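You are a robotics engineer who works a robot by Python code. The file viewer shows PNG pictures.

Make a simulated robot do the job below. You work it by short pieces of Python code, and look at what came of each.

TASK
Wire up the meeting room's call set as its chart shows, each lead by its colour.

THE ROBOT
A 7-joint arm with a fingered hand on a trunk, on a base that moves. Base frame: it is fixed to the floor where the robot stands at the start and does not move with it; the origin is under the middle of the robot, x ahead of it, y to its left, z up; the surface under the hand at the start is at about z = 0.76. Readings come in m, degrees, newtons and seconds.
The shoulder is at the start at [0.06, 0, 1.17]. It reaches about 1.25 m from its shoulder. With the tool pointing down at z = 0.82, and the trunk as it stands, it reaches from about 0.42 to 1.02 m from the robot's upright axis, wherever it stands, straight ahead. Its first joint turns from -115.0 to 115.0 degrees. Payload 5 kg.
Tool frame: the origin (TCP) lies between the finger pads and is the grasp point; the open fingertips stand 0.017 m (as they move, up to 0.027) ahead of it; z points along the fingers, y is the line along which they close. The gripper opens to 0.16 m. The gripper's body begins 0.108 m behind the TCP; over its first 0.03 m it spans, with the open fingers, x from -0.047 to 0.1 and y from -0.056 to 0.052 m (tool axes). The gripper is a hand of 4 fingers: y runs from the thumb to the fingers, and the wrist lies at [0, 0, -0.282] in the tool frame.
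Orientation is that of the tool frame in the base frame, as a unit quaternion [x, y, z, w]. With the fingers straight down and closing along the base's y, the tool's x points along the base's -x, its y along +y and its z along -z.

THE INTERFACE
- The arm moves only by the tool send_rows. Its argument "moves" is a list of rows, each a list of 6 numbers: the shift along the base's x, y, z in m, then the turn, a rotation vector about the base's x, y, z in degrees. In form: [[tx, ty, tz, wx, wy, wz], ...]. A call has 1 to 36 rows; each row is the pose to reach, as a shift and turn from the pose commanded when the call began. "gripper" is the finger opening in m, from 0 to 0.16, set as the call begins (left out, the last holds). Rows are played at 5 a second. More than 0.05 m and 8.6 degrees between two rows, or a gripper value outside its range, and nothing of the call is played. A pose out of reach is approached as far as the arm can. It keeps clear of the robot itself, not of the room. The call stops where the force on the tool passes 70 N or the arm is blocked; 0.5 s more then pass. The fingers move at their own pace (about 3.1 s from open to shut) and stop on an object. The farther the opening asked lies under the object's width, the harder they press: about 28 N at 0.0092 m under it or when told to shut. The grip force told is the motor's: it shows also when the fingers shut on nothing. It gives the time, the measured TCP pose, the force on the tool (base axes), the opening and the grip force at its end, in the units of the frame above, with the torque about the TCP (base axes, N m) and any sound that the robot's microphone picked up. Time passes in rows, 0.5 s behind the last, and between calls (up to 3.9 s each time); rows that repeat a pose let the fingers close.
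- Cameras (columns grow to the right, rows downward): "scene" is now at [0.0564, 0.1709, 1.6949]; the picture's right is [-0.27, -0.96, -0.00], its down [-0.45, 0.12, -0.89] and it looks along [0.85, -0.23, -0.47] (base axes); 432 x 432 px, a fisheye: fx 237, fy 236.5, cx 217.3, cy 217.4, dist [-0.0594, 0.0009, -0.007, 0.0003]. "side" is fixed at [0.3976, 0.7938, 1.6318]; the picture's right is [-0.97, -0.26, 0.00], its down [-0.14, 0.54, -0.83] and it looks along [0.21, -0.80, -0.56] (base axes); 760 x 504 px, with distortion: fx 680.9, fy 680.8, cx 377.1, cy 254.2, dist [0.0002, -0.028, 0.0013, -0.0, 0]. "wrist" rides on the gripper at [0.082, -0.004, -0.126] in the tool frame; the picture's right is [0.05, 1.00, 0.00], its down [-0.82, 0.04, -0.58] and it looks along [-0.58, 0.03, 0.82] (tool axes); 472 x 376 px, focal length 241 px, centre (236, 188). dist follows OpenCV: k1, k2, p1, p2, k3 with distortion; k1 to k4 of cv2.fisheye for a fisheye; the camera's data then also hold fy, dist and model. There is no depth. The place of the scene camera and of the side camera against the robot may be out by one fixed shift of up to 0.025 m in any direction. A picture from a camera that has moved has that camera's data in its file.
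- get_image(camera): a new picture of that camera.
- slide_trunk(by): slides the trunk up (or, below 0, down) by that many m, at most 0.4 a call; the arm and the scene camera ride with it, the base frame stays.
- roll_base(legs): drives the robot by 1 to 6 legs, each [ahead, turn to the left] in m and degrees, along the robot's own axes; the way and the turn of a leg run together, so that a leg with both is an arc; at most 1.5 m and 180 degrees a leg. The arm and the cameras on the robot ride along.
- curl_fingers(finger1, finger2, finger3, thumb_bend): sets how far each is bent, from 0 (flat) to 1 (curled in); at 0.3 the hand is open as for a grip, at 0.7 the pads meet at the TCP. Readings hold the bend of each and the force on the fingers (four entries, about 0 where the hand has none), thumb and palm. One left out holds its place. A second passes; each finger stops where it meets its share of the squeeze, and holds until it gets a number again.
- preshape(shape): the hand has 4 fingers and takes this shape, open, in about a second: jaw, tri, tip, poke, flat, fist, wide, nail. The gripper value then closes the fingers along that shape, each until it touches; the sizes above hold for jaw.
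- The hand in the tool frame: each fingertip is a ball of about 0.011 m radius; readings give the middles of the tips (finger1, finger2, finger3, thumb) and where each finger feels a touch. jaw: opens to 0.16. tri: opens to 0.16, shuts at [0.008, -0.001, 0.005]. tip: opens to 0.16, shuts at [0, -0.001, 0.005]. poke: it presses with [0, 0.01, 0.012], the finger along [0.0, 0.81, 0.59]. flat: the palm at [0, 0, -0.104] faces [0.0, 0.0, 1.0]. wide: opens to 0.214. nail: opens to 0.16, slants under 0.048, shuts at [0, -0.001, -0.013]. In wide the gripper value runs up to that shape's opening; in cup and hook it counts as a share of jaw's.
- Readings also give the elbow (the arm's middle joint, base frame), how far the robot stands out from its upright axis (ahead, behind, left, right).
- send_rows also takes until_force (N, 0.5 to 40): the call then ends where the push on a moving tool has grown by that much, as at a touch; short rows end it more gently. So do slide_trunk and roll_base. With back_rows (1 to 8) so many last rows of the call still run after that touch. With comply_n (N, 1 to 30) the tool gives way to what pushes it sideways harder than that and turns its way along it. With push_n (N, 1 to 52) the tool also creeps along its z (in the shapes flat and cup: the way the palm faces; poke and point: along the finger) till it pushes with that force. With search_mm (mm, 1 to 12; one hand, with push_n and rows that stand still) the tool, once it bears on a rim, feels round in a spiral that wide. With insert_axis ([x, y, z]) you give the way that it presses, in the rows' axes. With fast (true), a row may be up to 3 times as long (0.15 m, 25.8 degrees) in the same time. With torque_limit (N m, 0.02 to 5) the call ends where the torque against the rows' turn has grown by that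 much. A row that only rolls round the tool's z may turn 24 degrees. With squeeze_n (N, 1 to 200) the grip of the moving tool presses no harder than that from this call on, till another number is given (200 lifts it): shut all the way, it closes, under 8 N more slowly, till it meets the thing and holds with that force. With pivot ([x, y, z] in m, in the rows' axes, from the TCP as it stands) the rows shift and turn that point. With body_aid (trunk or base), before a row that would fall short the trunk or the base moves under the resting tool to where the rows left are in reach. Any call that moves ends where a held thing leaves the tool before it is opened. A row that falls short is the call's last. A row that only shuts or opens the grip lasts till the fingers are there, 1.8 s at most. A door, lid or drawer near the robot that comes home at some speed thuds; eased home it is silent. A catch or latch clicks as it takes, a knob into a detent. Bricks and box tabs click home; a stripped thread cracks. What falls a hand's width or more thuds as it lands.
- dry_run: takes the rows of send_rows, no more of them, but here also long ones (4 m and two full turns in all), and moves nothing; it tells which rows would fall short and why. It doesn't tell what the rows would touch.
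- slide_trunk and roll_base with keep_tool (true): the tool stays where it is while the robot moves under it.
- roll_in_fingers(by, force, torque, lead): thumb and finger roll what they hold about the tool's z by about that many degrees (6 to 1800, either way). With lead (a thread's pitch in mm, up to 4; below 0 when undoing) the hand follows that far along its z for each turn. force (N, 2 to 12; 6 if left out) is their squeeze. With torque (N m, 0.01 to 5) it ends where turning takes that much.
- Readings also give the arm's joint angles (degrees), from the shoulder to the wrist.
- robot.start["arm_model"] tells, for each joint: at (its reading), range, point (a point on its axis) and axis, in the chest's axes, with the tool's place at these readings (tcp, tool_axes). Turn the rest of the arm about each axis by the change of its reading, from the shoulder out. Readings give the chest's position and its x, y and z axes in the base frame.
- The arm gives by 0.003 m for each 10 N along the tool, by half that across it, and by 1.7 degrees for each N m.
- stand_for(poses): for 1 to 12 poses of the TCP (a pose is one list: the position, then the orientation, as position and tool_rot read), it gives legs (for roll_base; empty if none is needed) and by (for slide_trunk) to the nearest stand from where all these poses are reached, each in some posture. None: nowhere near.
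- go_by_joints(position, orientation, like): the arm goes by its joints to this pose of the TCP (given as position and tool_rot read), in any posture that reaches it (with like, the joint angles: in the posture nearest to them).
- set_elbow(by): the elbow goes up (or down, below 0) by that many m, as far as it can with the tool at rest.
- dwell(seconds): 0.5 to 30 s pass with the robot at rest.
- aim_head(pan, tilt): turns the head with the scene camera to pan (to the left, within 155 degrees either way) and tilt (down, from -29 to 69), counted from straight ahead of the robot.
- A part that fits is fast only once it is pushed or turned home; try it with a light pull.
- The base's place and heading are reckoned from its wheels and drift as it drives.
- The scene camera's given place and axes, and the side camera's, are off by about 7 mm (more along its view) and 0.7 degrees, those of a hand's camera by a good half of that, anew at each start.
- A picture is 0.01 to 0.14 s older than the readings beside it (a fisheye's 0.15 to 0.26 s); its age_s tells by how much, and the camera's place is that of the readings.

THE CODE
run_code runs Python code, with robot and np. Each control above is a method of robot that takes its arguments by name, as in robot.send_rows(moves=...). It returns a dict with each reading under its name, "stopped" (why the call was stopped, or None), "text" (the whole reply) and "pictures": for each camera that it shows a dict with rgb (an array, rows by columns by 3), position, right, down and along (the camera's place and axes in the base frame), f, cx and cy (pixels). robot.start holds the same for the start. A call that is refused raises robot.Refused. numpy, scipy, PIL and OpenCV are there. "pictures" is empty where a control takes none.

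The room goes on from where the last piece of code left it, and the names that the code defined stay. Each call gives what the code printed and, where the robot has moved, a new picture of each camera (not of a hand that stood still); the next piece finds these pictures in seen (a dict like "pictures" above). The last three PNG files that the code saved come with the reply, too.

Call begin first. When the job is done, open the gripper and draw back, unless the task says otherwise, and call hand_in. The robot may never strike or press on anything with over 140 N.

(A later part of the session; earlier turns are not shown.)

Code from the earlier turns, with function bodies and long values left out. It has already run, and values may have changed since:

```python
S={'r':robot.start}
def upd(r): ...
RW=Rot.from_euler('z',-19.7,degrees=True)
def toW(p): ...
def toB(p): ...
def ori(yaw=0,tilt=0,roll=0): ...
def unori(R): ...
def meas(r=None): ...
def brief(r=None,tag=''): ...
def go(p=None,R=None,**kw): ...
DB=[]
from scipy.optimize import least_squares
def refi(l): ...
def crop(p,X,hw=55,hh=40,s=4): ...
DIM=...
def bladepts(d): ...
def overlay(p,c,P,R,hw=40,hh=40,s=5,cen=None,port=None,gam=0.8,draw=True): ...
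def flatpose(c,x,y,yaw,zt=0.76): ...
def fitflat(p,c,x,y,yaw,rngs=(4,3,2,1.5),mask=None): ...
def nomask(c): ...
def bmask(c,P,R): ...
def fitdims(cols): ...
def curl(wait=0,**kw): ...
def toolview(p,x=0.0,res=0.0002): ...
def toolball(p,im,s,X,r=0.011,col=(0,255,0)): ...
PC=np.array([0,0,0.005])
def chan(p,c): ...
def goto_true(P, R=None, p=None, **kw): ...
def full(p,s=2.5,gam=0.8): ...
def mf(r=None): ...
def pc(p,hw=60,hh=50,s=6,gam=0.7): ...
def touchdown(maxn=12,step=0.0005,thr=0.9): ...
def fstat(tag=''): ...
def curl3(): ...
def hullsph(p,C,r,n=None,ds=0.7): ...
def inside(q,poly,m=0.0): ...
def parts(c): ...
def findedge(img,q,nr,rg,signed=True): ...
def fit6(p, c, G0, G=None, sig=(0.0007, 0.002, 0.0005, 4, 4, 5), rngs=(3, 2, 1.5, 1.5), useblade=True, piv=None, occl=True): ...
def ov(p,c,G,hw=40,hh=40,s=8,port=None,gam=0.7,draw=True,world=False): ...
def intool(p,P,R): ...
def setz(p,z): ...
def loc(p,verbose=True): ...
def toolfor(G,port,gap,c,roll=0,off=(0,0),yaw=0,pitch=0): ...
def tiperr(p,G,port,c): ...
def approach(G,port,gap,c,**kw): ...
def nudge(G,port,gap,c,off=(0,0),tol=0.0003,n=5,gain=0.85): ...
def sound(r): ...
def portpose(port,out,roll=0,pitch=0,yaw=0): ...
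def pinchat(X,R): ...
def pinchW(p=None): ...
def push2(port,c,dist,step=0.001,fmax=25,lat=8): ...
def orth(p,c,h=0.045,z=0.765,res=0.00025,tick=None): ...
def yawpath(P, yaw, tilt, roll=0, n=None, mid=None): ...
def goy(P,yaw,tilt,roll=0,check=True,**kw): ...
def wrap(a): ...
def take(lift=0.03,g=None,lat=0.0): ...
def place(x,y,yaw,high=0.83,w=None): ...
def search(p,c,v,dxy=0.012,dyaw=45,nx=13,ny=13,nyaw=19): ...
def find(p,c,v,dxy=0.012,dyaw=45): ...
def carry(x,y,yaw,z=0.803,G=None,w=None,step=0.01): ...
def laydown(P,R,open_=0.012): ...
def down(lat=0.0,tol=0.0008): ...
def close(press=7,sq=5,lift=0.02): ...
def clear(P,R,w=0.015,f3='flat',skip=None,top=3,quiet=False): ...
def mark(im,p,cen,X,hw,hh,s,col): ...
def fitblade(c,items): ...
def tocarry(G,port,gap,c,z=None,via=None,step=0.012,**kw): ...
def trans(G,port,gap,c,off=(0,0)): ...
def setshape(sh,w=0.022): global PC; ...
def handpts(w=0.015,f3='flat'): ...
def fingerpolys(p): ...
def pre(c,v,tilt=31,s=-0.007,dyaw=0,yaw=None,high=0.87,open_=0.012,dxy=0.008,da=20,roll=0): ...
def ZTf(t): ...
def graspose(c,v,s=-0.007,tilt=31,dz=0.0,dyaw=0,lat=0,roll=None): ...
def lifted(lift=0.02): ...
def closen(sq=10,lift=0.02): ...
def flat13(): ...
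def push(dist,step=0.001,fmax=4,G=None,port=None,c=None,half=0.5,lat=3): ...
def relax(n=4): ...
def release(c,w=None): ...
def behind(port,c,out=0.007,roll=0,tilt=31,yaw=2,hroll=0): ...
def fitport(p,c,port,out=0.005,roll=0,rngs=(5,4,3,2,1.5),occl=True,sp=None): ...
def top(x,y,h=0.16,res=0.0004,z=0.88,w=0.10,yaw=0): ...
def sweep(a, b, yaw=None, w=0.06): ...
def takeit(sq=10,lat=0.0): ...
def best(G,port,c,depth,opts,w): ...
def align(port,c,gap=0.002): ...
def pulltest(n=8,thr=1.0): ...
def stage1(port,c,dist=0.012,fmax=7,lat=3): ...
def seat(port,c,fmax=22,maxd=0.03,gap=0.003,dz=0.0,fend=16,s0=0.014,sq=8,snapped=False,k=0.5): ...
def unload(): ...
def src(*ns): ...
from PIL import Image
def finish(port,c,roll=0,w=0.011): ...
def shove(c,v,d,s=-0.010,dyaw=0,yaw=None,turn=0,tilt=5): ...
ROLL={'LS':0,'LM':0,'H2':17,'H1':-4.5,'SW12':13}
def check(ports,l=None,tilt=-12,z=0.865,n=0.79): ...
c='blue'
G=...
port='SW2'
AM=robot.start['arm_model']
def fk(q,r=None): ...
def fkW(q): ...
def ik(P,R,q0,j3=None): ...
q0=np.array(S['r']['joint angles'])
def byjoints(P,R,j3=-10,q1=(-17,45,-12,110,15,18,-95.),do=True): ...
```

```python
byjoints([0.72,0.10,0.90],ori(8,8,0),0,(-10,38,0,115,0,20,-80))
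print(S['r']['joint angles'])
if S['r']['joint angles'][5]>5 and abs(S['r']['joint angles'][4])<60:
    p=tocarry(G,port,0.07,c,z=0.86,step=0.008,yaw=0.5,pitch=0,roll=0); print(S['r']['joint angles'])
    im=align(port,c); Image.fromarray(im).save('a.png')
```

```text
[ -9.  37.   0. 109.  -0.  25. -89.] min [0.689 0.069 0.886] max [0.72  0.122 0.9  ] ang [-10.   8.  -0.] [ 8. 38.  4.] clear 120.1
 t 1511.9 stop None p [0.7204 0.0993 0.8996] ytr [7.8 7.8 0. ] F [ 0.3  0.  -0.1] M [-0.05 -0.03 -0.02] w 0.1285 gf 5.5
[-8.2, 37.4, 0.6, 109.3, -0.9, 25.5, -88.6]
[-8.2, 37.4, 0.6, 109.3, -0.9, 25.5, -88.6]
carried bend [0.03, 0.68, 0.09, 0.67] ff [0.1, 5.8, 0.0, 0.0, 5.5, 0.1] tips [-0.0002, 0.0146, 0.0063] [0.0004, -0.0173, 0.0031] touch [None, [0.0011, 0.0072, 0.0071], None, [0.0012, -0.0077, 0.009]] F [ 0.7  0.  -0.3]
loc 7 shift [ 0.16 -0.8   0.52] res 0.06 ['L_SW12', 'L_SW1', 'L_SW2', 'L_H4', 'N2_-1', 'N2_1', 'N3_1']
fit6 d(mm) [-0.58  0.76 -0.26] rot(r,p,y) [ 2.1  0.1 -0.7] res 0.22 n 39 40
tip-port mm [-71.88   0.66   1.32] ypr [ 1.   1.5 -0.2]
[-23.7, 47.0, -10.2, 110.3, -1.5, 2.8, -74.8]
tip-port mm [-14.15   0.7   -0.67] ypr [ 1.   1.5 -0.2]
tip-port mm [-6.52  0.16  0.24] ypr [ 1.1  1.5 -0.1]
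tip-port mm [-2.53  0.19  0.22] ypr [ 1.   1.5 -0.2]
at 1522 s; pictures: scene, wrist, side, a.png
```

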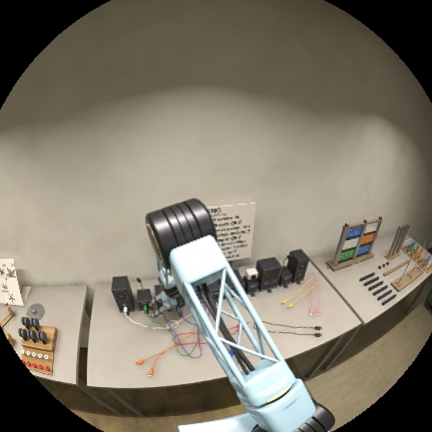

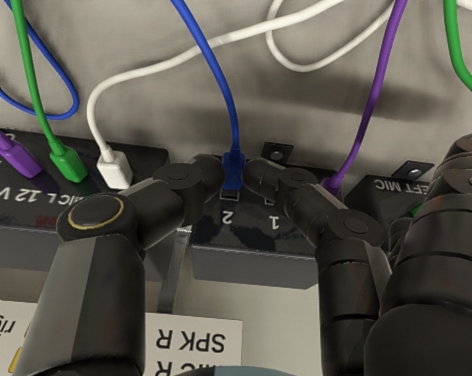

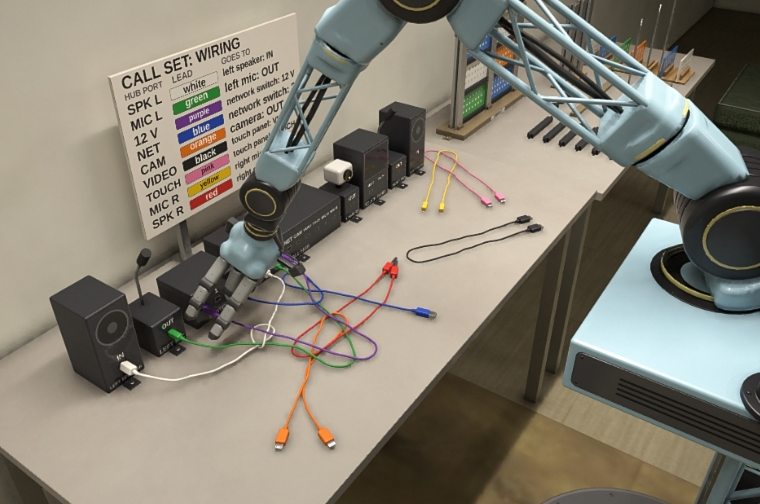

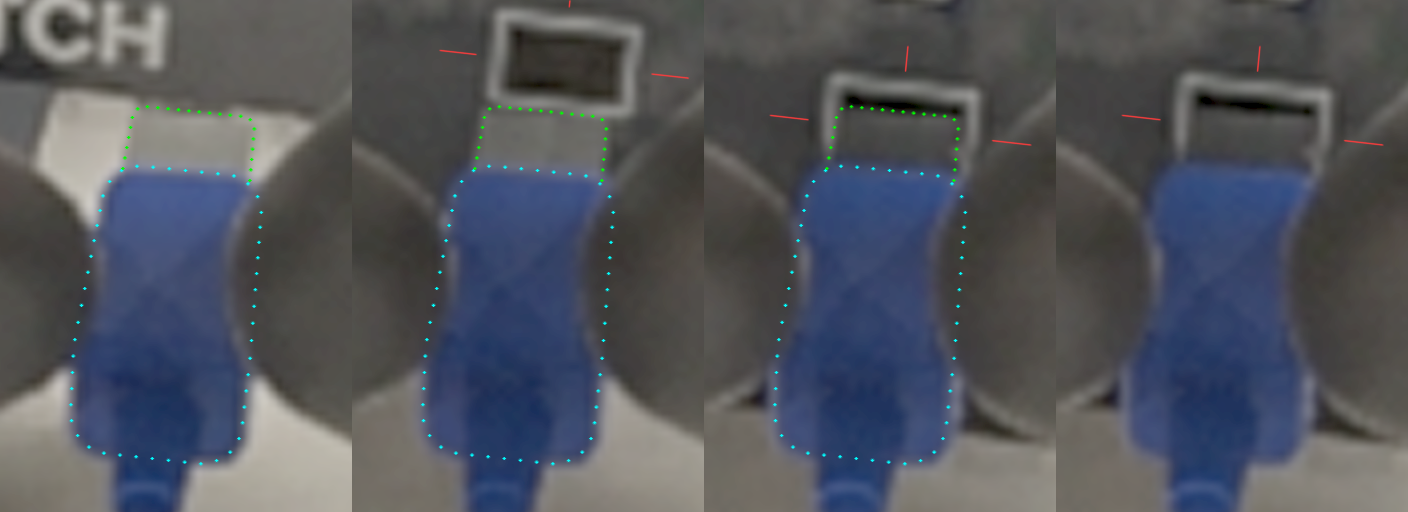

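```python
e,im=stage1(port,c,0.013,fmax=4.5)
Image.fromarray(im).save('a.png')
```

```text
-1.2:[-0.1 -0.0 -0.2] f2 5.8 th 5.5 | -1.2:[-0.0 0.3 -0.2] f2 5.8 th 5.5 | 0.1:[-0.3 -0.1 -0.2] f2 5.9 th 5.4 | 0.1:[-0.0 -0.0 -0.3] f2 5.8 th 5.4 | 1.5:[-1.8 0.1 0.2] f2 6.1 th 5.3 | 3.1:[-2.4 -0.2 0.1] f2 6.1 th 5.7 | 3.4:[-2.5 0.4 0.3] f2 6.2 th 5.6 | 3.5:[-4.0 0.2 0.4] f2 6.4 th 5.8 | 6.3:[-3.4 -0.7 0.1] f2 6.2 th 5.9 | 6.7:[-2.7 -0.3 0.2] f2 6.1 th 5.7 | 7.1:[-4.2 -0.1 0.5] f2 6.2 th 5.7 | 8.3:[-4.7 -0.2 1.0] f2 5.7 th 5.4
tip-port mm [8.44 0.08 1.9 ] ypr [ 1.1  1.5 -0.2]
 bend [0.03, 0.68, 0.09, 0.67] ff [0.1, 5.6, 0.1, 0.0, 5.3, 0.0] tips [-0.0002, 0.0146, 0.0063] [0.0004, -0.0173, 0.0031] touch [None, [0.0013, 0.0075, 0.0079], None, [0.0029, -0.0084, 0.0092]] F [-3.8 -0.   1.1]
at 1533 s; pictures: scene, wrist, side, a.png
```

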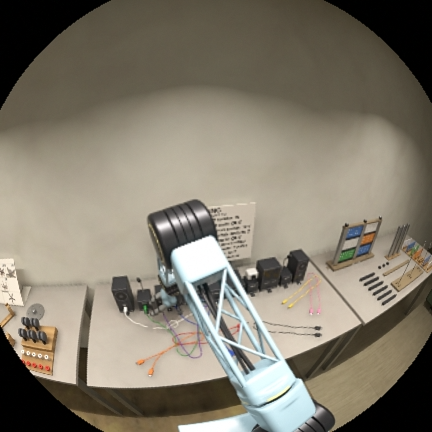

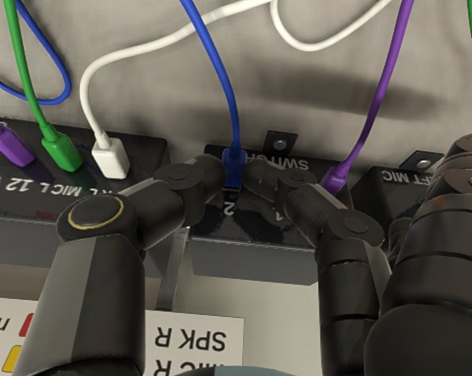

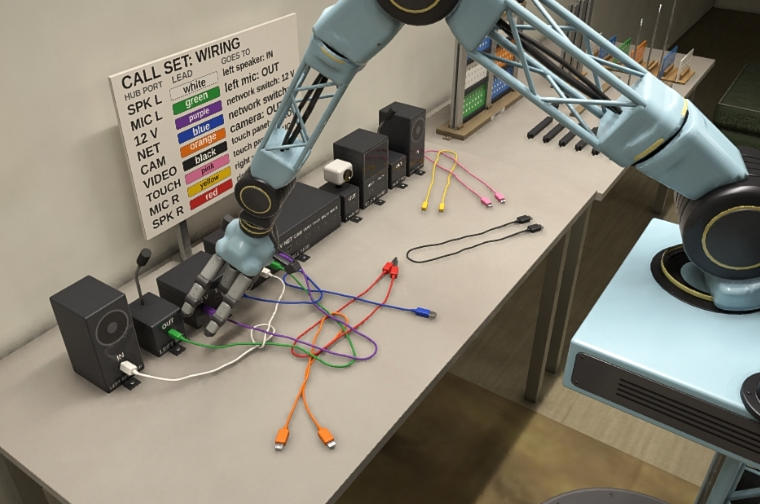

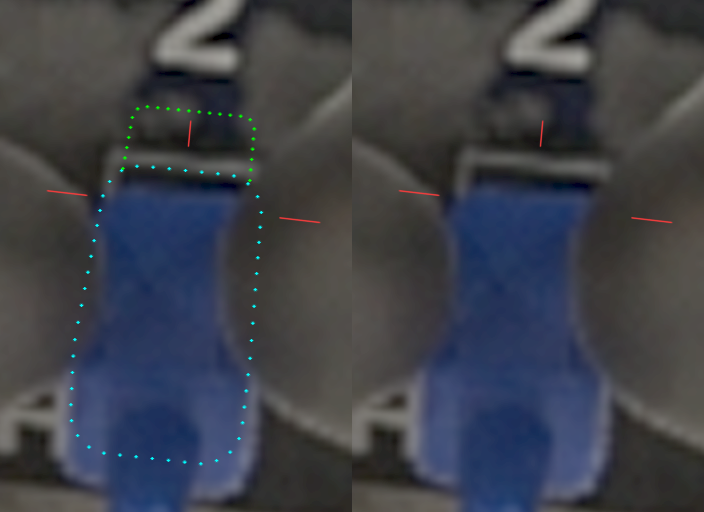

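```python
ok=pulltest(n=8,thr=0.8); print(ok)
if ok:
    release(c,DIM[c][1]+0.007)
    im=behind(port,c,0.006,roll=0); Image.fromarray(im).save('b.png')
```

```text
pull [np.float64(-2.2), np.float64(-1.9), np.float64(-0.2), np.float64(0.3), np.float64(1.0)]
True
open bend [0.02, 0.65, 0.01, 0.65] ff [0.1, 0.0, 0.0, 0.0, 0.1, 0.0] tips [-0.0007, 0.0203, 0.0058] [0.0007, -0.0235, 0.0042] touch None F [-0.1  0.2  0.7]
loc 8 shift [-0.11 -0.08 -0.07] res 0.05 ['L_LM', 'L_SW1', 'L_SW2', 'L_H3', 'N1_-1', 'N1_1', 'N2_-1', 'N2_1']
fitport SW2 out mm 8.5 roll -0.1 pitch 1.7 yaw 5.2 res 0.11 59
at 1550 s; pictures: scene, wrist, side, b.png
```

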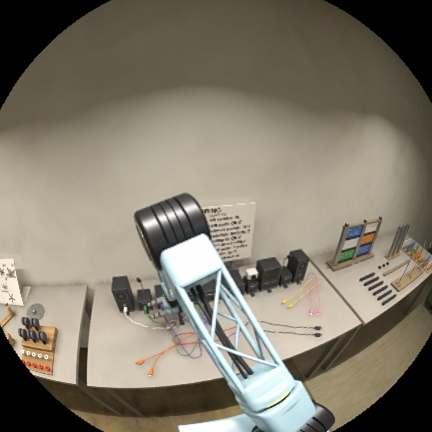

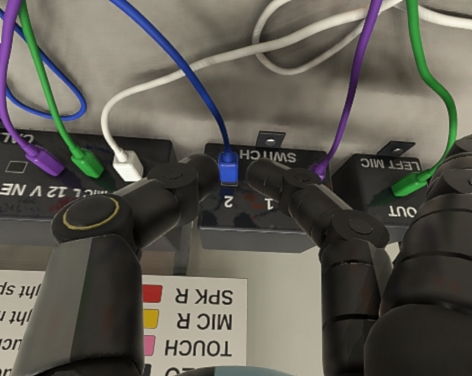

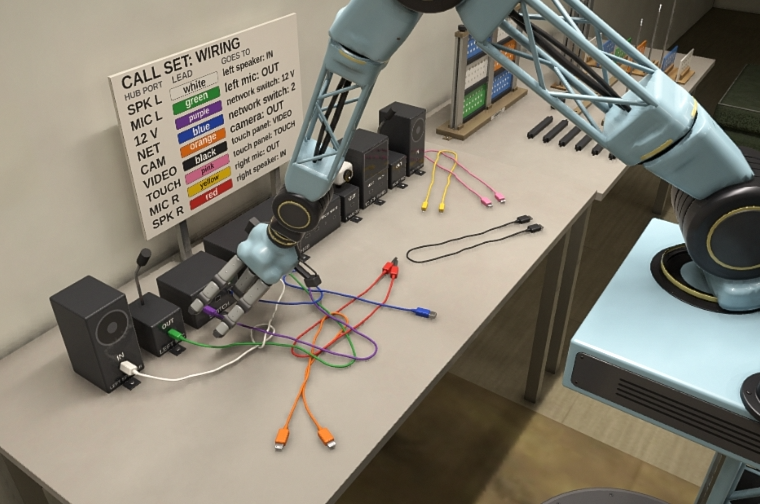

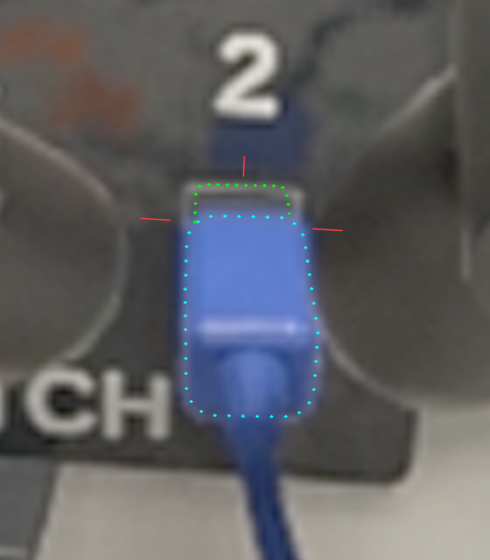

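```python
sn,im=seat(port,c,maxd=0.03)
print(sn)
Image.fromarray(im).save('a.png')
if sn:
    im=finish(port,c,0); ROLL['SW2']=0
    im=check(['SW12','SW2'],l=0.18); Image.fromarray(im).save('b.png')
```

```text
clearance mm [('LM:f3', np.float64(18.1)), ('plugLM:f3', np.float64(24.1))]
on relief bend [0.08, 0.69, 0.07, 0.7] ff [0.1, 0.6, 0.0, 0.1, 0.5, 0.0] tips [-0.0002, 0.0104, 0.008] [0.0007, -0.0125, 0.0057] touch [None, [-0.0045, 0.0026, 0.011], None, [-0.0051, -0.0026, 0.0096]] F [-0.7 -0.1  0.1]
flat bend [0.0, 0.69, 0.01, 0.7] ff [0.1, 0.6, 0.0, 0.1, 0.5, 0.0] tips [-0.0002, 0.0104, 0.008] [0.0007, -0.0125, 0.0057] touch [None, [-0.0038, 0.0029, 0.0107], None, [-0.005, -0.0031, 0.0103]] F [-1.7 -0.1  0.6]
start [-51.1  -4.6  -0.7] [-2.  -0.3  0.8]
-51:[-4.7 -0.4 0.2] | -51:[-5.8 -0.8 -0.0] | -49:[-6.9 -0.5 0.4] | -49:[-7.9 -1.0 0.0] | -49:[-8.9 -0.4 0.6] | -48:[-10.2 -0.6 0.1] | -47:[-12.5 -0.8 0.6] | -47:[-12.4 -0.8 0.2] | -43:[-9.8 -0.3 0.2]['heard: snap'] | -43:[-10.8 -0.3 0.4] | -44:[-11.2 -0.2 0.5] | -44:[-12.8 0.2 0.8] | -43:[-15.3 0.5 1.0] | -42:[-17.1 0.6 1.5]
end bend [0.0, 0.69, 0.01, 0.7] ff [0.0, 4.5, 0.1, 0.0, 2.3, 0.0] tips [-0.0008, 0.0104, 0.007] [0.0003, -0.0134, 0.0056] touch [None, [-0.0022, 0.0026, 0.01], None, [-0.0023, -0.002, 0.009]] F [-17.1   0.6   1.5]
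True
fitport SW2 out mm 0.8 roll -1.4 pitch -0.1 yaw 0.9 res 0.11 68
loc 5 shift [ 0.57 -0.22  0.94] res 0.04 ['L_SW12', 'L_SW1', 'L_SW2', 'N2_-1', 'N2_1']
fitport SW12 out mm 1.1 roll 14.1 pitch 0.1 yaw 0.1 res 0.09 61
fitport SW2 out mm 0.5 roll 0.5 pitch -0.2 yaw 1.7 res 0.16 69
at 1584 s; pictures: scene, wrist, side, a.png, b.png
```

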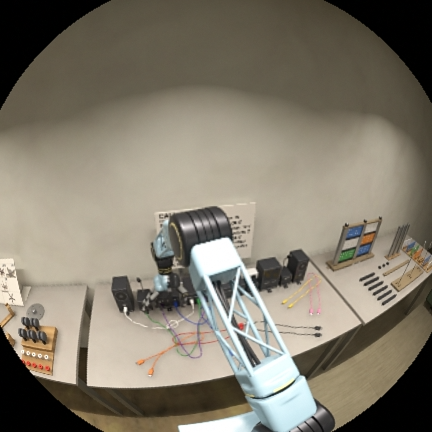

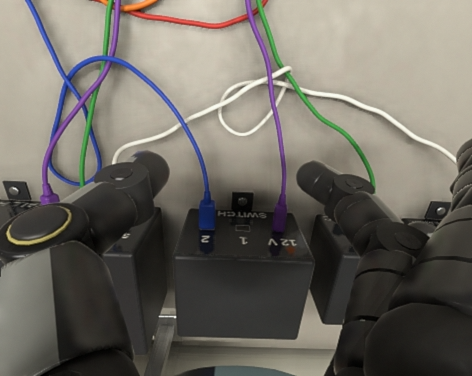

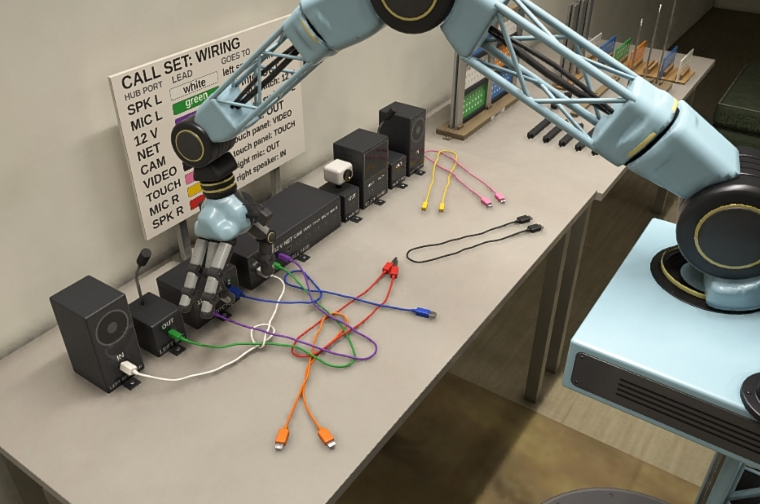

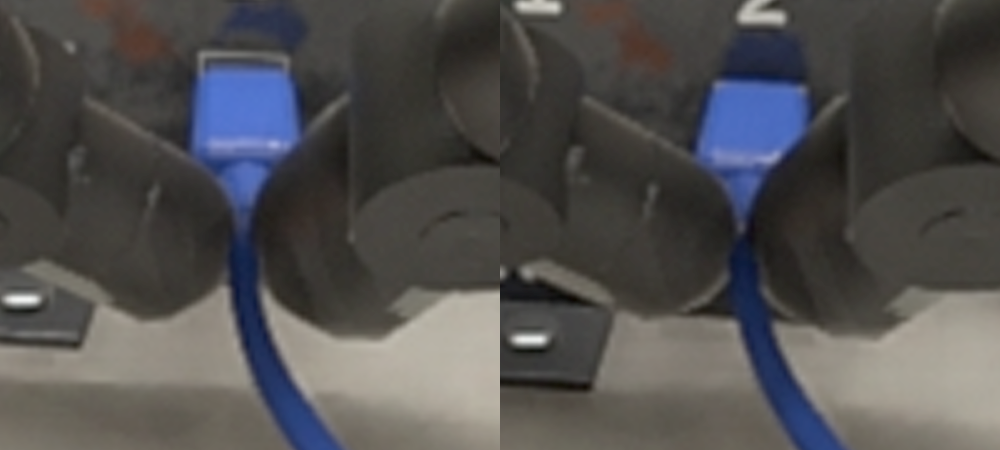

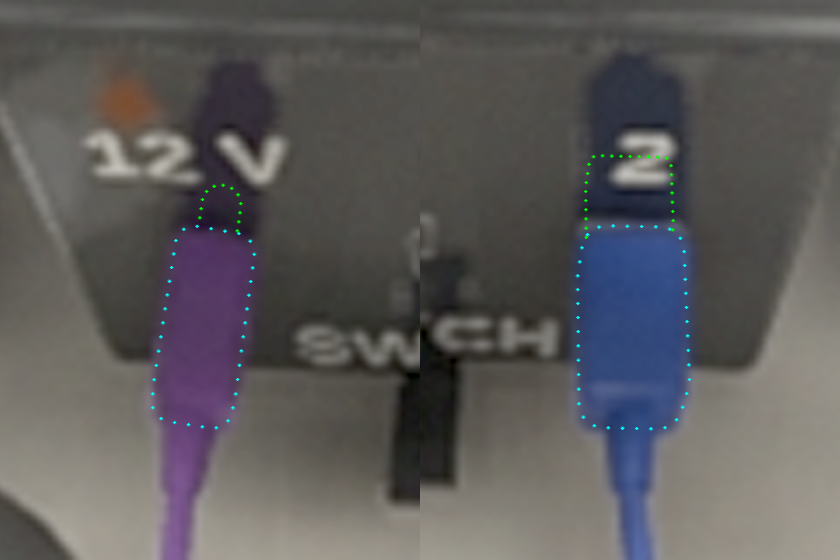

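```python
def J(): print('joints',S['r']['joint angles'])
goy(np.array([0.70,0.08,0.88]),0,0,0,quiet=True); goy(np.array([0.56,-0.03,0.87]),-163,0,0,quiet=True,gripper=0.024); J()
im=pre(c,(0.5184,-0.0345,-166.1),tilt=18,s=-0.002,dyaw=3,yaw=-163,open_=0.010,roll=0,dxy=0.015,da=30); Image.fromarray(im).save('a.png'); J()
down()
im=close(press=4,sq=8); Image.fromarray(im).save('b.png')
if S['hold']['held']:
    flat13(); G=S['hold']['G']; port='H4'
    best(G,port,c,0.005,[(0,0,0),(2,0,0),(3,0,0),(3,-2,0)],0.014)
```

```text
joints [-27.0, 37.6, -35.7, 128.3, 48.3, 28.2, 25.3]
pre [   0.5189   -0.0344 -166.0567] 0.09 79 w 0.0241
clearance mm [('relH3:cam', np.float64(162.8)), ('relH2:cam', np.float64(166.4))]
joints [-32.3, 52.8, -40.2, 117.6, 38.7, 43.9, 38.8]
touchdown 2 [ 0.545  -0.0278  0.78  ] [-0.02  0.23  1.9 ] [0.0, 0.0, 0.1, 0.1, 2.2, 0.0] [None, None, None, [0.0084, -0.0281, 0.0193]]
down [   0.5179   -0.0354 -166.1831] 0.12 77 s -0.8 lat -0.9 h 9.0
touchdown 2 [ 0.544  -0.0274  0.7802] [-0.5  -0.08  2.69] [0.1, 0.0, 0.0, 0.0, 2.6, 0.0] [None, None, None, [0.0082, -0.028, 0.0199]]
down [   0.5185   -0.0346 -166.5965] 0.14 75 s -2.3 lat -0.0 h 9.0
closed bend [0.17, 0.68, 0.26, 0.67] ff [0.5, 6.6, 0.0, 0.0, 10.3, 0.1] tips [-0.0004, 0.0147, 0.0053] [-0.0001, -0.0181, 0.0043] touch [[0.0339, 0.1051, 0.0098], [-0.0002, 0.0069, 0.0065], None, [0.003, -0.0121, 0.0103]] F [0.3 0.6 5.8]
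lift bend [0.17, 0.68, 0.26, 0.67] ff [0.1, 5.9, 0.1, 0.1, 5.6, 0.0] tips [-0.0004, 0.0147, 0.0053] [-0.0001, -0.0181, 0.0043] touch [None, [-0.0002, 0.0069, 0.0065], None, [0.0007, -0.0078, 0.0084]] F [-1.2 -0.8 -0.3]
fit6 d(mm) [0.15 0.24 0.56] rot(r,p,y) [2.6 1.4 2.3] res 0.17 n 42 39
balls from rear centre (mm) [ 1.9 14.4  7.5] [  2.3 -18.4  10. ] hand vs plug ytr [ 1.2 19.4 -2.7]
flat bend [0.15, 0.68, 0.09, 0.67] ff [0.0, 6.6, 0.0, 0.0, 6.2, 0.1] tips [-0.0004, 0.0147, 0.0053] [0.0002, -0.0169, 0.0032] touch [None, [0.0003, 0.0073, 0.007], None, [0.0014, -0.0085, 0.0078]] F [ 0.2  0.1 -0.2]
(0, 0, 0) clearance mm [('plugH3:f2', np.float64(-1.7)), ('relH3:f2', np.float64(0.9))]
(2, 0, 0) clearance mm [('plugH3:f2', np.float64(-0.4)), ('relH3:f2', np.float64(1.7))]
(3, 0, 0) clearance mm [('plugH3:f2', np.float64(0.3)), ('relH3:f2', np.float64(2.1))]
(3, -2, 0) clearance mm [('plugH3:f2', np.float64(0.7)), ('relH3:f2', np.float64(3.2))]
at 1622 s; pictures: scene, wrist, side, a.png, b.png
```

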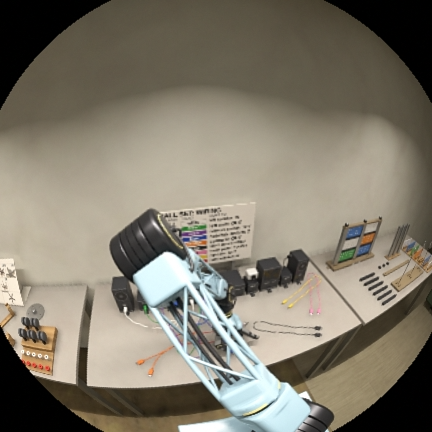

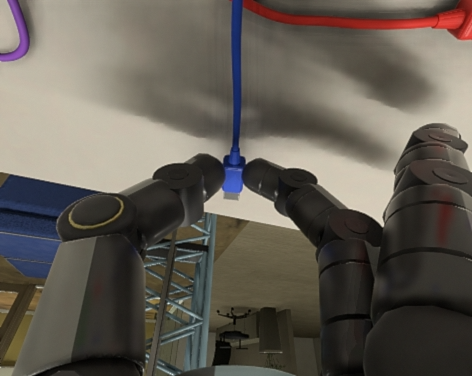

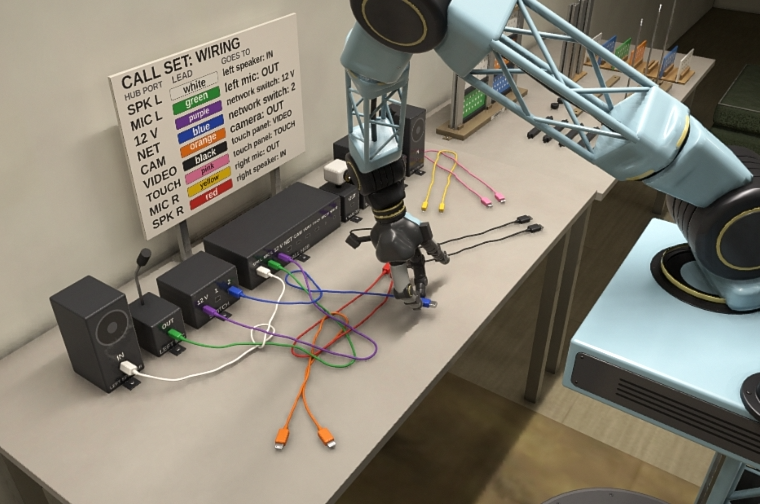

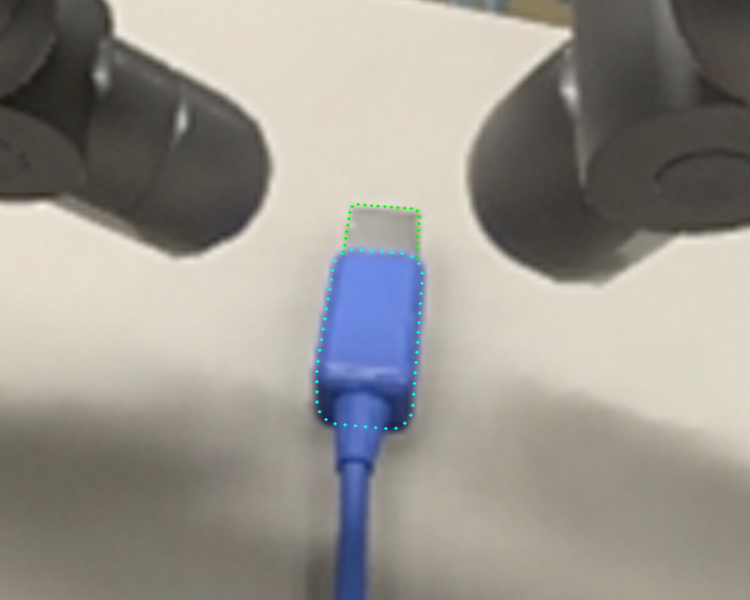

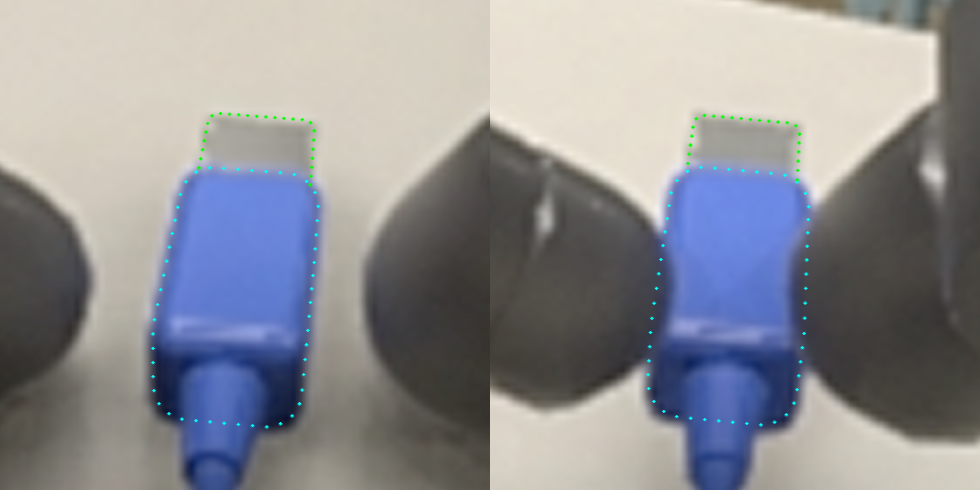

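```python
go(S['cmd'][0]+[0.01,0,0.05],step=0.008,quiet=True)
for P,y,t in (((0.58,-0.04,0.865),-135,5),((0.64,-0.05,0.875),-70,2),((0.71,-0.03,0.875),0,4)):
    r=goy(np.array(P),y,t,0,step=0.008,astep=3.5,quiet=True); J()
    if r['stopped']: raise Exception(r['stopped'])
p=tocarry(G,port,0.07,c,z=0.86,step=0.008,yaw=3,pitch=-1,roll=0); J()
im=align(port,c); Image.fromarray(im).save('a.png')
clear(*toolfor(S['hold']['G'],port,-0.005,c,yaw=3,pitch=-1),0.014,skip=port)
```

```text
joints [-25.7, 39.9, -33.6, 122.8, 34.6, 30.8, 11.6]
joints [-9.0, 37.0, -16.0, 117.4, 17.1, 26.6, -39.4]
joints [5.4, 39.5, 3.3, 109.2, -3.5, 27.5, -90.2]
carried bend [0.16, 0.68, 0.11, 0.67] ff [0.0, 6.3, 0.0, 0.0, 5.8, 0.0] tips [-0.0004, 0.0147, 0.0053] [0.0002, -0.0169, 0.0032] touch [None, [0.0007, 0.0065, 0.0071], None, [0.001, -0.008, 0.0081]] F [-0.4 -1.1 -1.1]
loc 6 shift [-0.13  0.17 -0.91] res 0.03 ['L_H2', 'L_H3', 'L_H4', 'H5', 'L_H5', 'N3_1']
fit6 d(mm) [-0.2  -0.24  0.16] rot(r,p,y) [4.1 0.7 3.1] res 0.17 n 36 38
tip-port mm [-71.64   0.15   1.25] ypr [ 3.5 -0.1  1.4]
joints [1.0, 45.3, -0.4, 112.0, -7.5, 4.1, -88.4]
tip-port mm [-15.63   0.7    0.8 ] ypr [ 3.5 -0.1  1.5]
tip-port mm [-5.84 -0.7   0.45] ypr [ 3.5 -0.1  1.4]
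tip-port mm [-2.35  0.48 -0.78] ypr [ 3.5 -0.1  1.4]
tip-port mm [-2.71 -0.42  0.09] ypr [ 3.6 -0.1  1.4]
tip-port mm [-2.34  0.53 -0.17] ypr [ 3.6 -0.1  1.4]
clearance mm [('plugH3:f2', np.float64(-0.3)), ('relH3:f2', np.float64(2.1)), ('HUB:f3', np.float64(5.3))]
at 1646 s; pictures: scene, wrist, side, a.png
```

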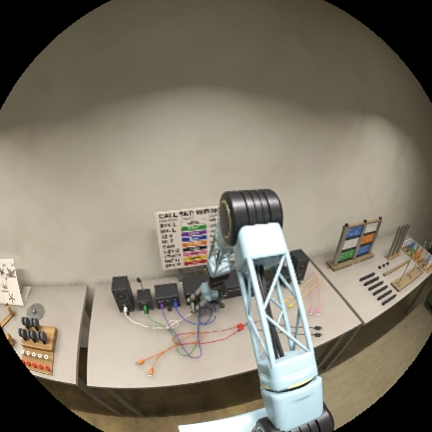

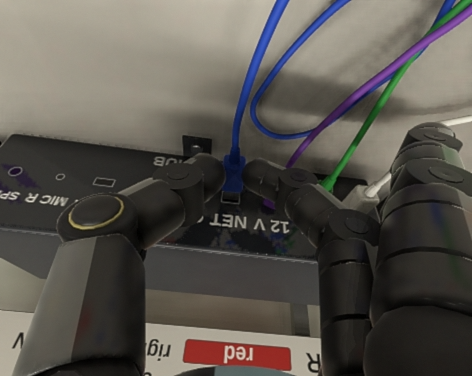

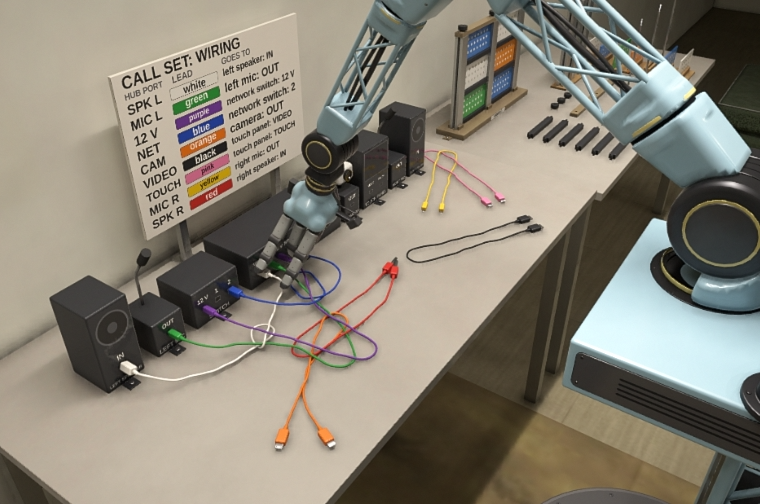

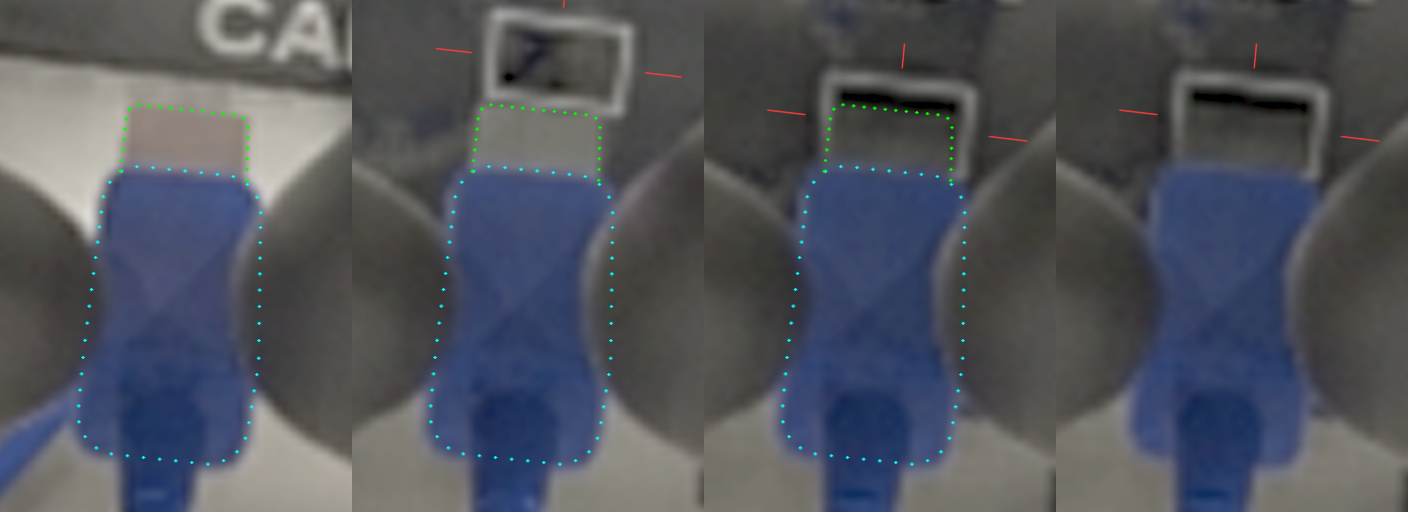

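```python
go(S['cmd'][0]+[0.0005,-0.0006,0],hold=2,quiet=True); print(mf())
e,im=stage1(port,c,0.010,fmax=4.5)
Image.fromarray(im).save('a.png')
```

```text
[-0.8569 -0.1581 -0.09  ]
 t 1650.0 stop stopped in row 4: the held thing left the tool; the commanded pose is now the measured one p [ 0.8292 -0.0196  0.8149] ytr [ 4.4 18.5 -2.6] F [ 0.5 -0.5  0.2] M [-0.02 -0.02 -0.01] w 0.108 gf 0.2
-0.8:[-1.1 -0.1 -0.3] f2 6.3 th 5.6 | 1.2:[-1.1 -0.4 -0.4] f2 6.3 th 5.7 | 2.6:[-1.1 0.3 -0.2] f2 0.0 th 0.0
tip-port mm [2.1  0.49 0.21] ypr [ 3.7 -0.2  1.4]
 bend [0.14, 0.72, 0.14, 0.68] ff [0.1, 0.0, 0.1, 0.1, 0.0, 0.0] tips [-0.0003, 0.0082, 0.003] [0.0, -0.0125, 0.0019] touch None F [ 0.1 -0.   0.1]
at 1650 s; pictures: scene, wrist, side, a.png
```

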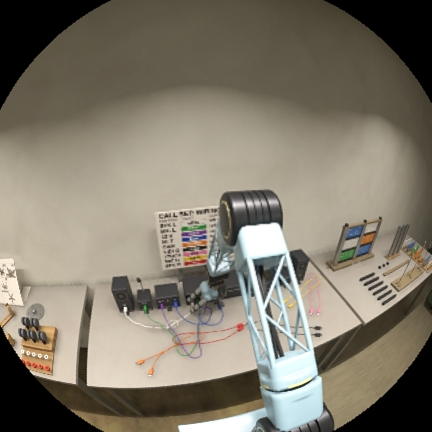

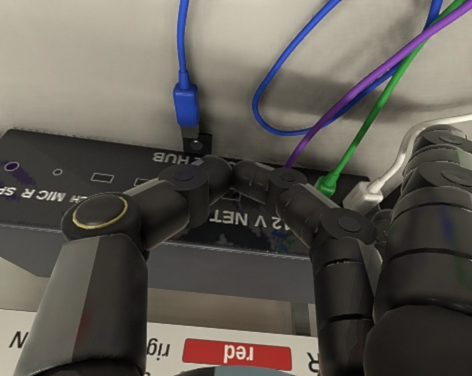

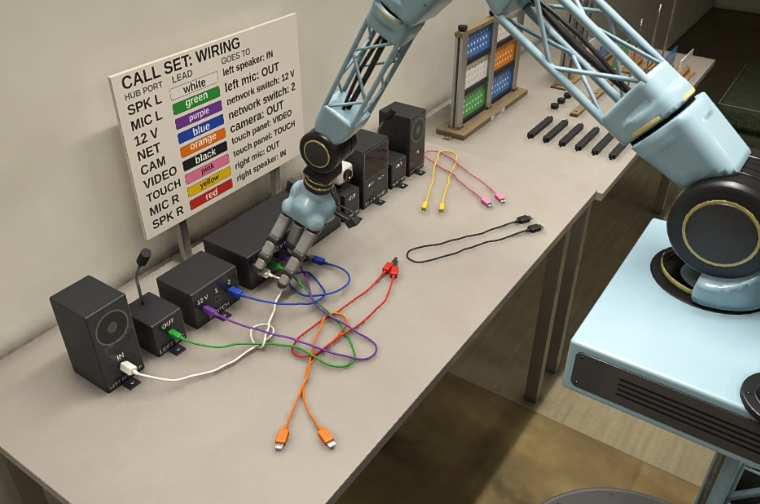

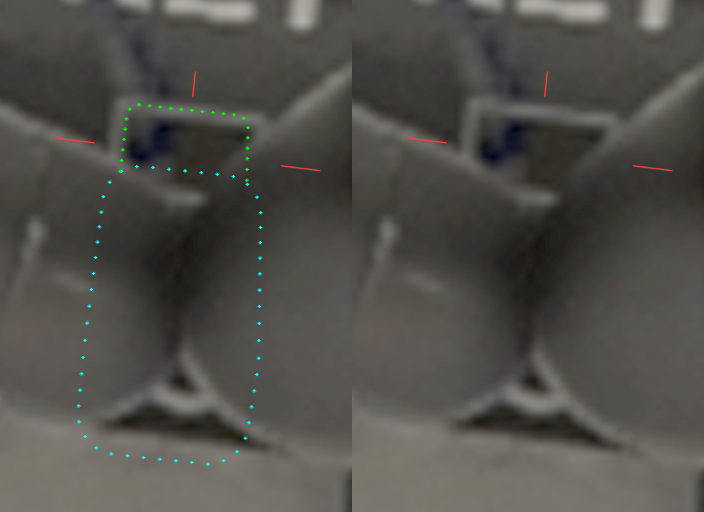

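```python
pl=[x for x in DB[-6:] if x['tag']=='app'][-1]
Image.fromarray((255*(crop(pl,pl['pose'][0]+pl['pose'][1].apply([0,0.035,0.0]),130,70,5)/255.)**0.55).astype(np.uint8)).save('a.png')
clear(*pl['pose'],0.0105,skip='H4',top=5); print(pl['tips'])
go(S['cmd'][0]+[-0.015,0,0.03],step=0.008,quiet=True); go(S['cmd'][0]+[-0.02,0,0.03],step=0.01,quiet=True)
setshape('tip',0.06)
p,o=top(0.75,-0.04,h=0.16); Image.fromarray(o).save('b.png')
vb,e,n=find(p,c,(0.825,-0.043,0),0.015,30); print(vb,e,n); J()
```

```text
clearance mm [('relH3:f2', np.float64(3.6)), ('plugH3:f2', np.float64(6.2)), ('HUB:f3', np.float64(14.6)), ('plugH1:f3', np.float64(20.9)), ('relH2:f2', np.float64(26.0))]
[[0.0299, 0.1047, 0.0003], [-0.0004, 0.0147, 0.0053], [-0.0296, 0.1122, -0.0051], [0.0002, -0.0169, 0.0032]]
[ 0.8301 -0.0562  2.6843] 0.21591143653883998 80
joints [6.9, 43.6, 5.0, 99.0, -5.8, 37.6, -88.7]
at 1657 s; pictures: scene, wrist, side, a.png, b.png
```

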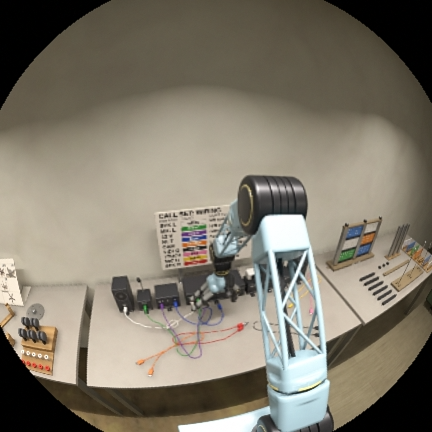

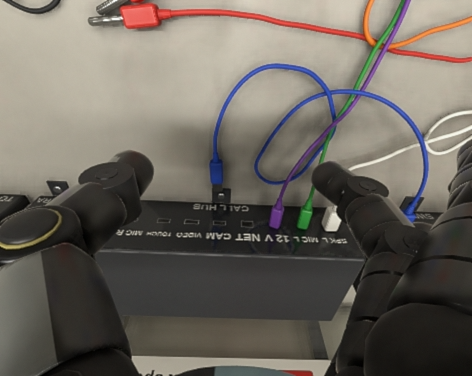

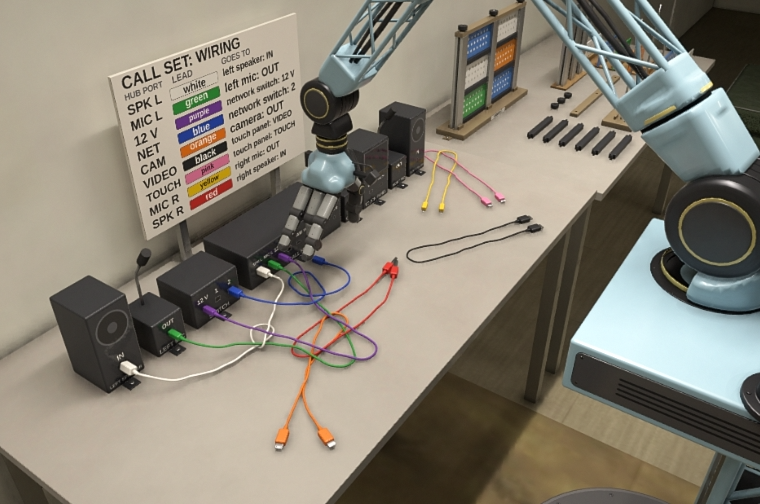

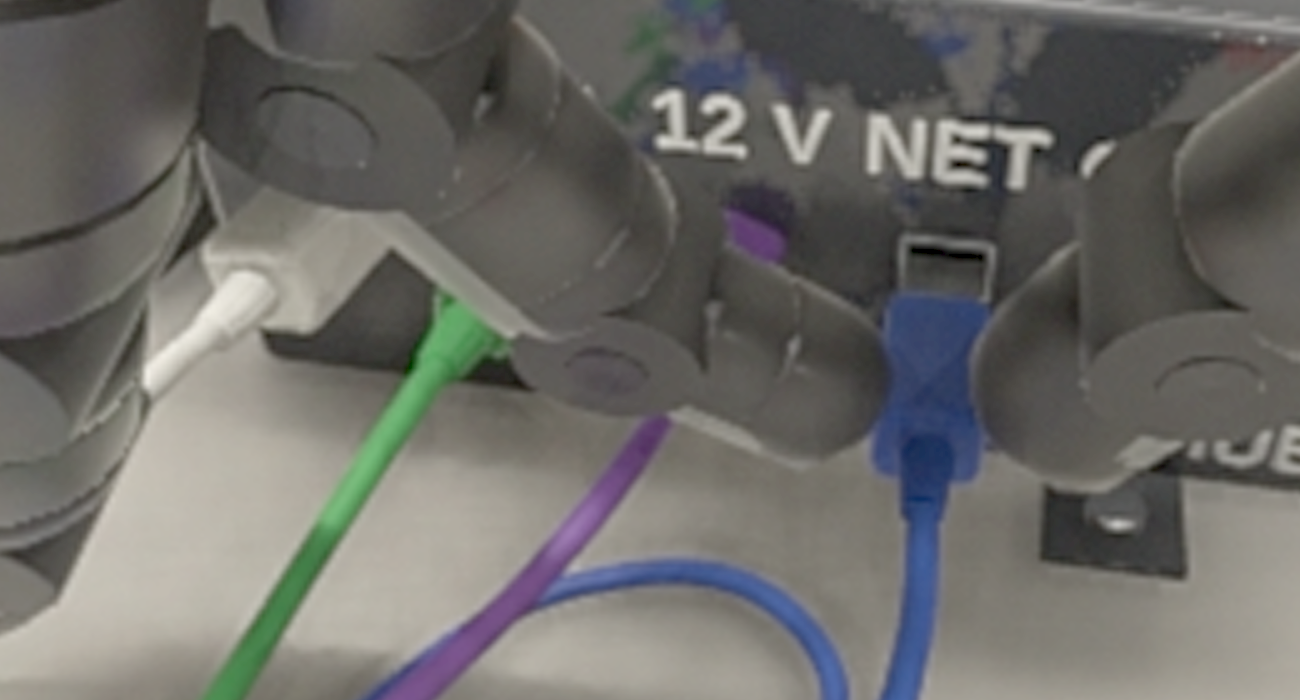

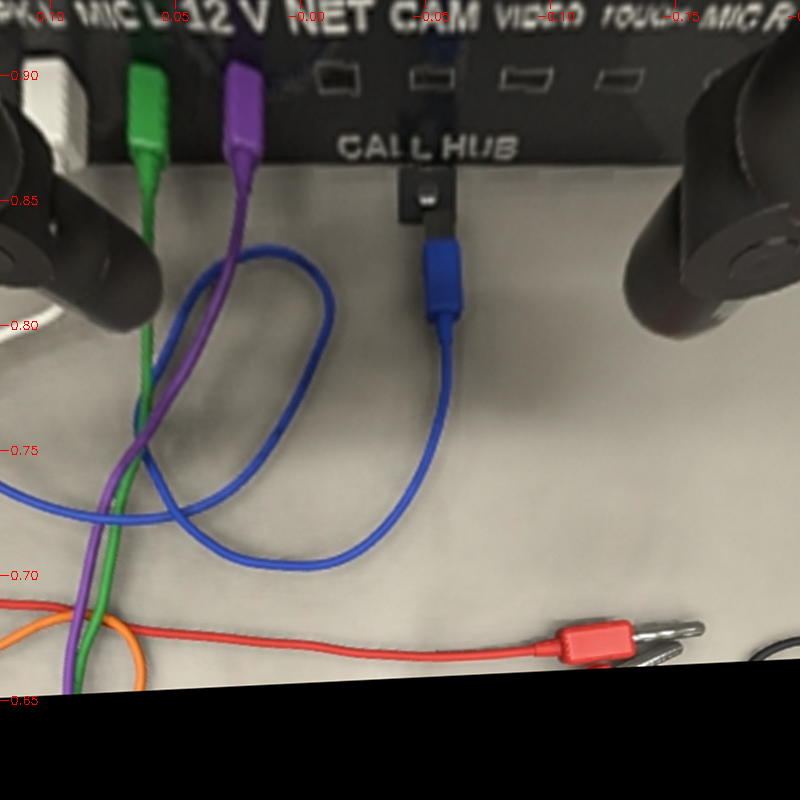

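```python
def synthG(c,s,tilt,roll,dyaw,zth):
    # plug pose in the tool frame; zth: height of the thumb ball above the plug's axis
    R=ori(dyaw,tilt,roll); w=DIM[c][1]-0.003
    th=np.array([0,-w/2-.0125,.004]) if S['shape']=='tip' else np.array([0,-w/2-.012,-.0138])
    P=np.array([-DIM[c][0]-s,0,0])-R.apply(PC); P[2]=zth-R.apply(th)[2]
    return R.inv().apply(-P),R.inv()
for s,t,ro,dy in ((-0.0035,3,0,2),(-0.0035,3,2.5,2),(-0.0035,6,2.5,2),(-0.0035,3,4,2)):
    Gs=synthG('blue',s,t,ro,dy,0.0085); print('---',s,t,ro,dy)
    best(Gs,'H4','blue',0.0045,[(3,0,0),(3,-2,1),(4,-3,2)],0.0115)
S['roll']=0
for t in (0,4):
    clear(*graspose('blue',vb,-0.008,t,0,-180),0.025,f3='loose')
```

```text
--- -0.0035 3 0 2
(3, 0, 0) clearance mm [('plugH3:f2', np.float64(0.2)), ('HUB:f3', np.float64(0.3))]
(3, -2, 1) clearance mm [('HUB:f3', np.float64(-1.3)), ('plugH3:f2', np.float64(1.0))]
(4, -3, 2) clearance mm [('HUB:f3', np.float64(-0.0)), ('plugH3:f2', np.float64(2.1))]
--- -0.0035 3 2.5 2
(3, 0, 0) clearance mm [('HUB:f3', np.float64(0.7)), ('plugH3:f2', np.float64(1.1))]
(3, -2, 1) clearance mm [('HUB:f3', np.float64(-0.9)), ('plugH3:f2', np.float64(2.0))]
(4, -3, 2) clearance mm [('HUB:f3', np.float64(0.3)), ('plugH3:f2', np.float64(3.1))]
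--- -0.0035 6 2.5 2
(3, 0, 0) clearance mm [('plugH3:f2', np.float64(1.2)), ('HUB:f3', np.float64(2.2))]
(3, -2, 1) clearance mm [('HUB:f3', np.float64(0.6)), ('plugH3:f2', np.float64(2.0))]
(4, -3, 2) clearance mm [('HUB:f3', np.float64(2.0)), ('plugH3:f2', np.float64(3.2))]
--- -0.0035 3 4 2
(3, 0, 0) clearance mm [('HUB:f3', np.float64(0.6)), ('plugH3:f2', np.float64(1.7))]
(3, -2, 1) clearance mm [('HUB:f3', np.float64(-0.8)), ('plugH3:f2', np.float64(2.6))]
(4, -3, 2) clearance mm [('HUB:f3', np.float64(0.9)), ('plugH3:f2', np.float64(3.8))]
clearance mm [('HUB:f1', np.float64(6.2)), ('relH3:th', np.float64(12.4)), ('plugH3:th', np.float64(17.6))]
clearance mm [('HUB:f1', np.float64(1.5)), ('relH3:th', np.float64(11.0)), ('plugH3:th', np.float64(15.1))]
at 1657 s; pictures: none, as the robot has not moved
```

```python
goy(np.array([0.76,-0.06,0.88]),-177,0,0,quiet=True,gripper=0.024); J()
im=pre(c,vb,tilt=0,s=-0.008,dyaw=-180,yaw=-177,open_=0.010,roll=0,high=0.86); Image.fromarray(im).save('a.png'); J()
fstat()
```

```text
joints [-20.9, 51.1, -37.4, 97.1, 41.1, 46.5, 51.5]
pre [ 0.8257 -0.0561  5.8527] 0.42 79 w 0.0225
clearance mm [('HUB:f1', np.float64(3.8)), ('relH3:th', np.float64(17.6))]
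joints [-18.0, 60.4, -34.9, 87.4, 43.7, 46.5, 52.8]
 bend [0.01, 0.64, 0.01, 0.65] ff [0.0, 0.0, 0.0, 0.0, 0.1, 0.0] tips [-0.0003, 0.0222, 0.0058] [-0.0004, -0.0239, 0.0046] touch None F [-0.2  0.6  0.3]
at 1665 s; pictures: scene, wrist, side, a.png
```

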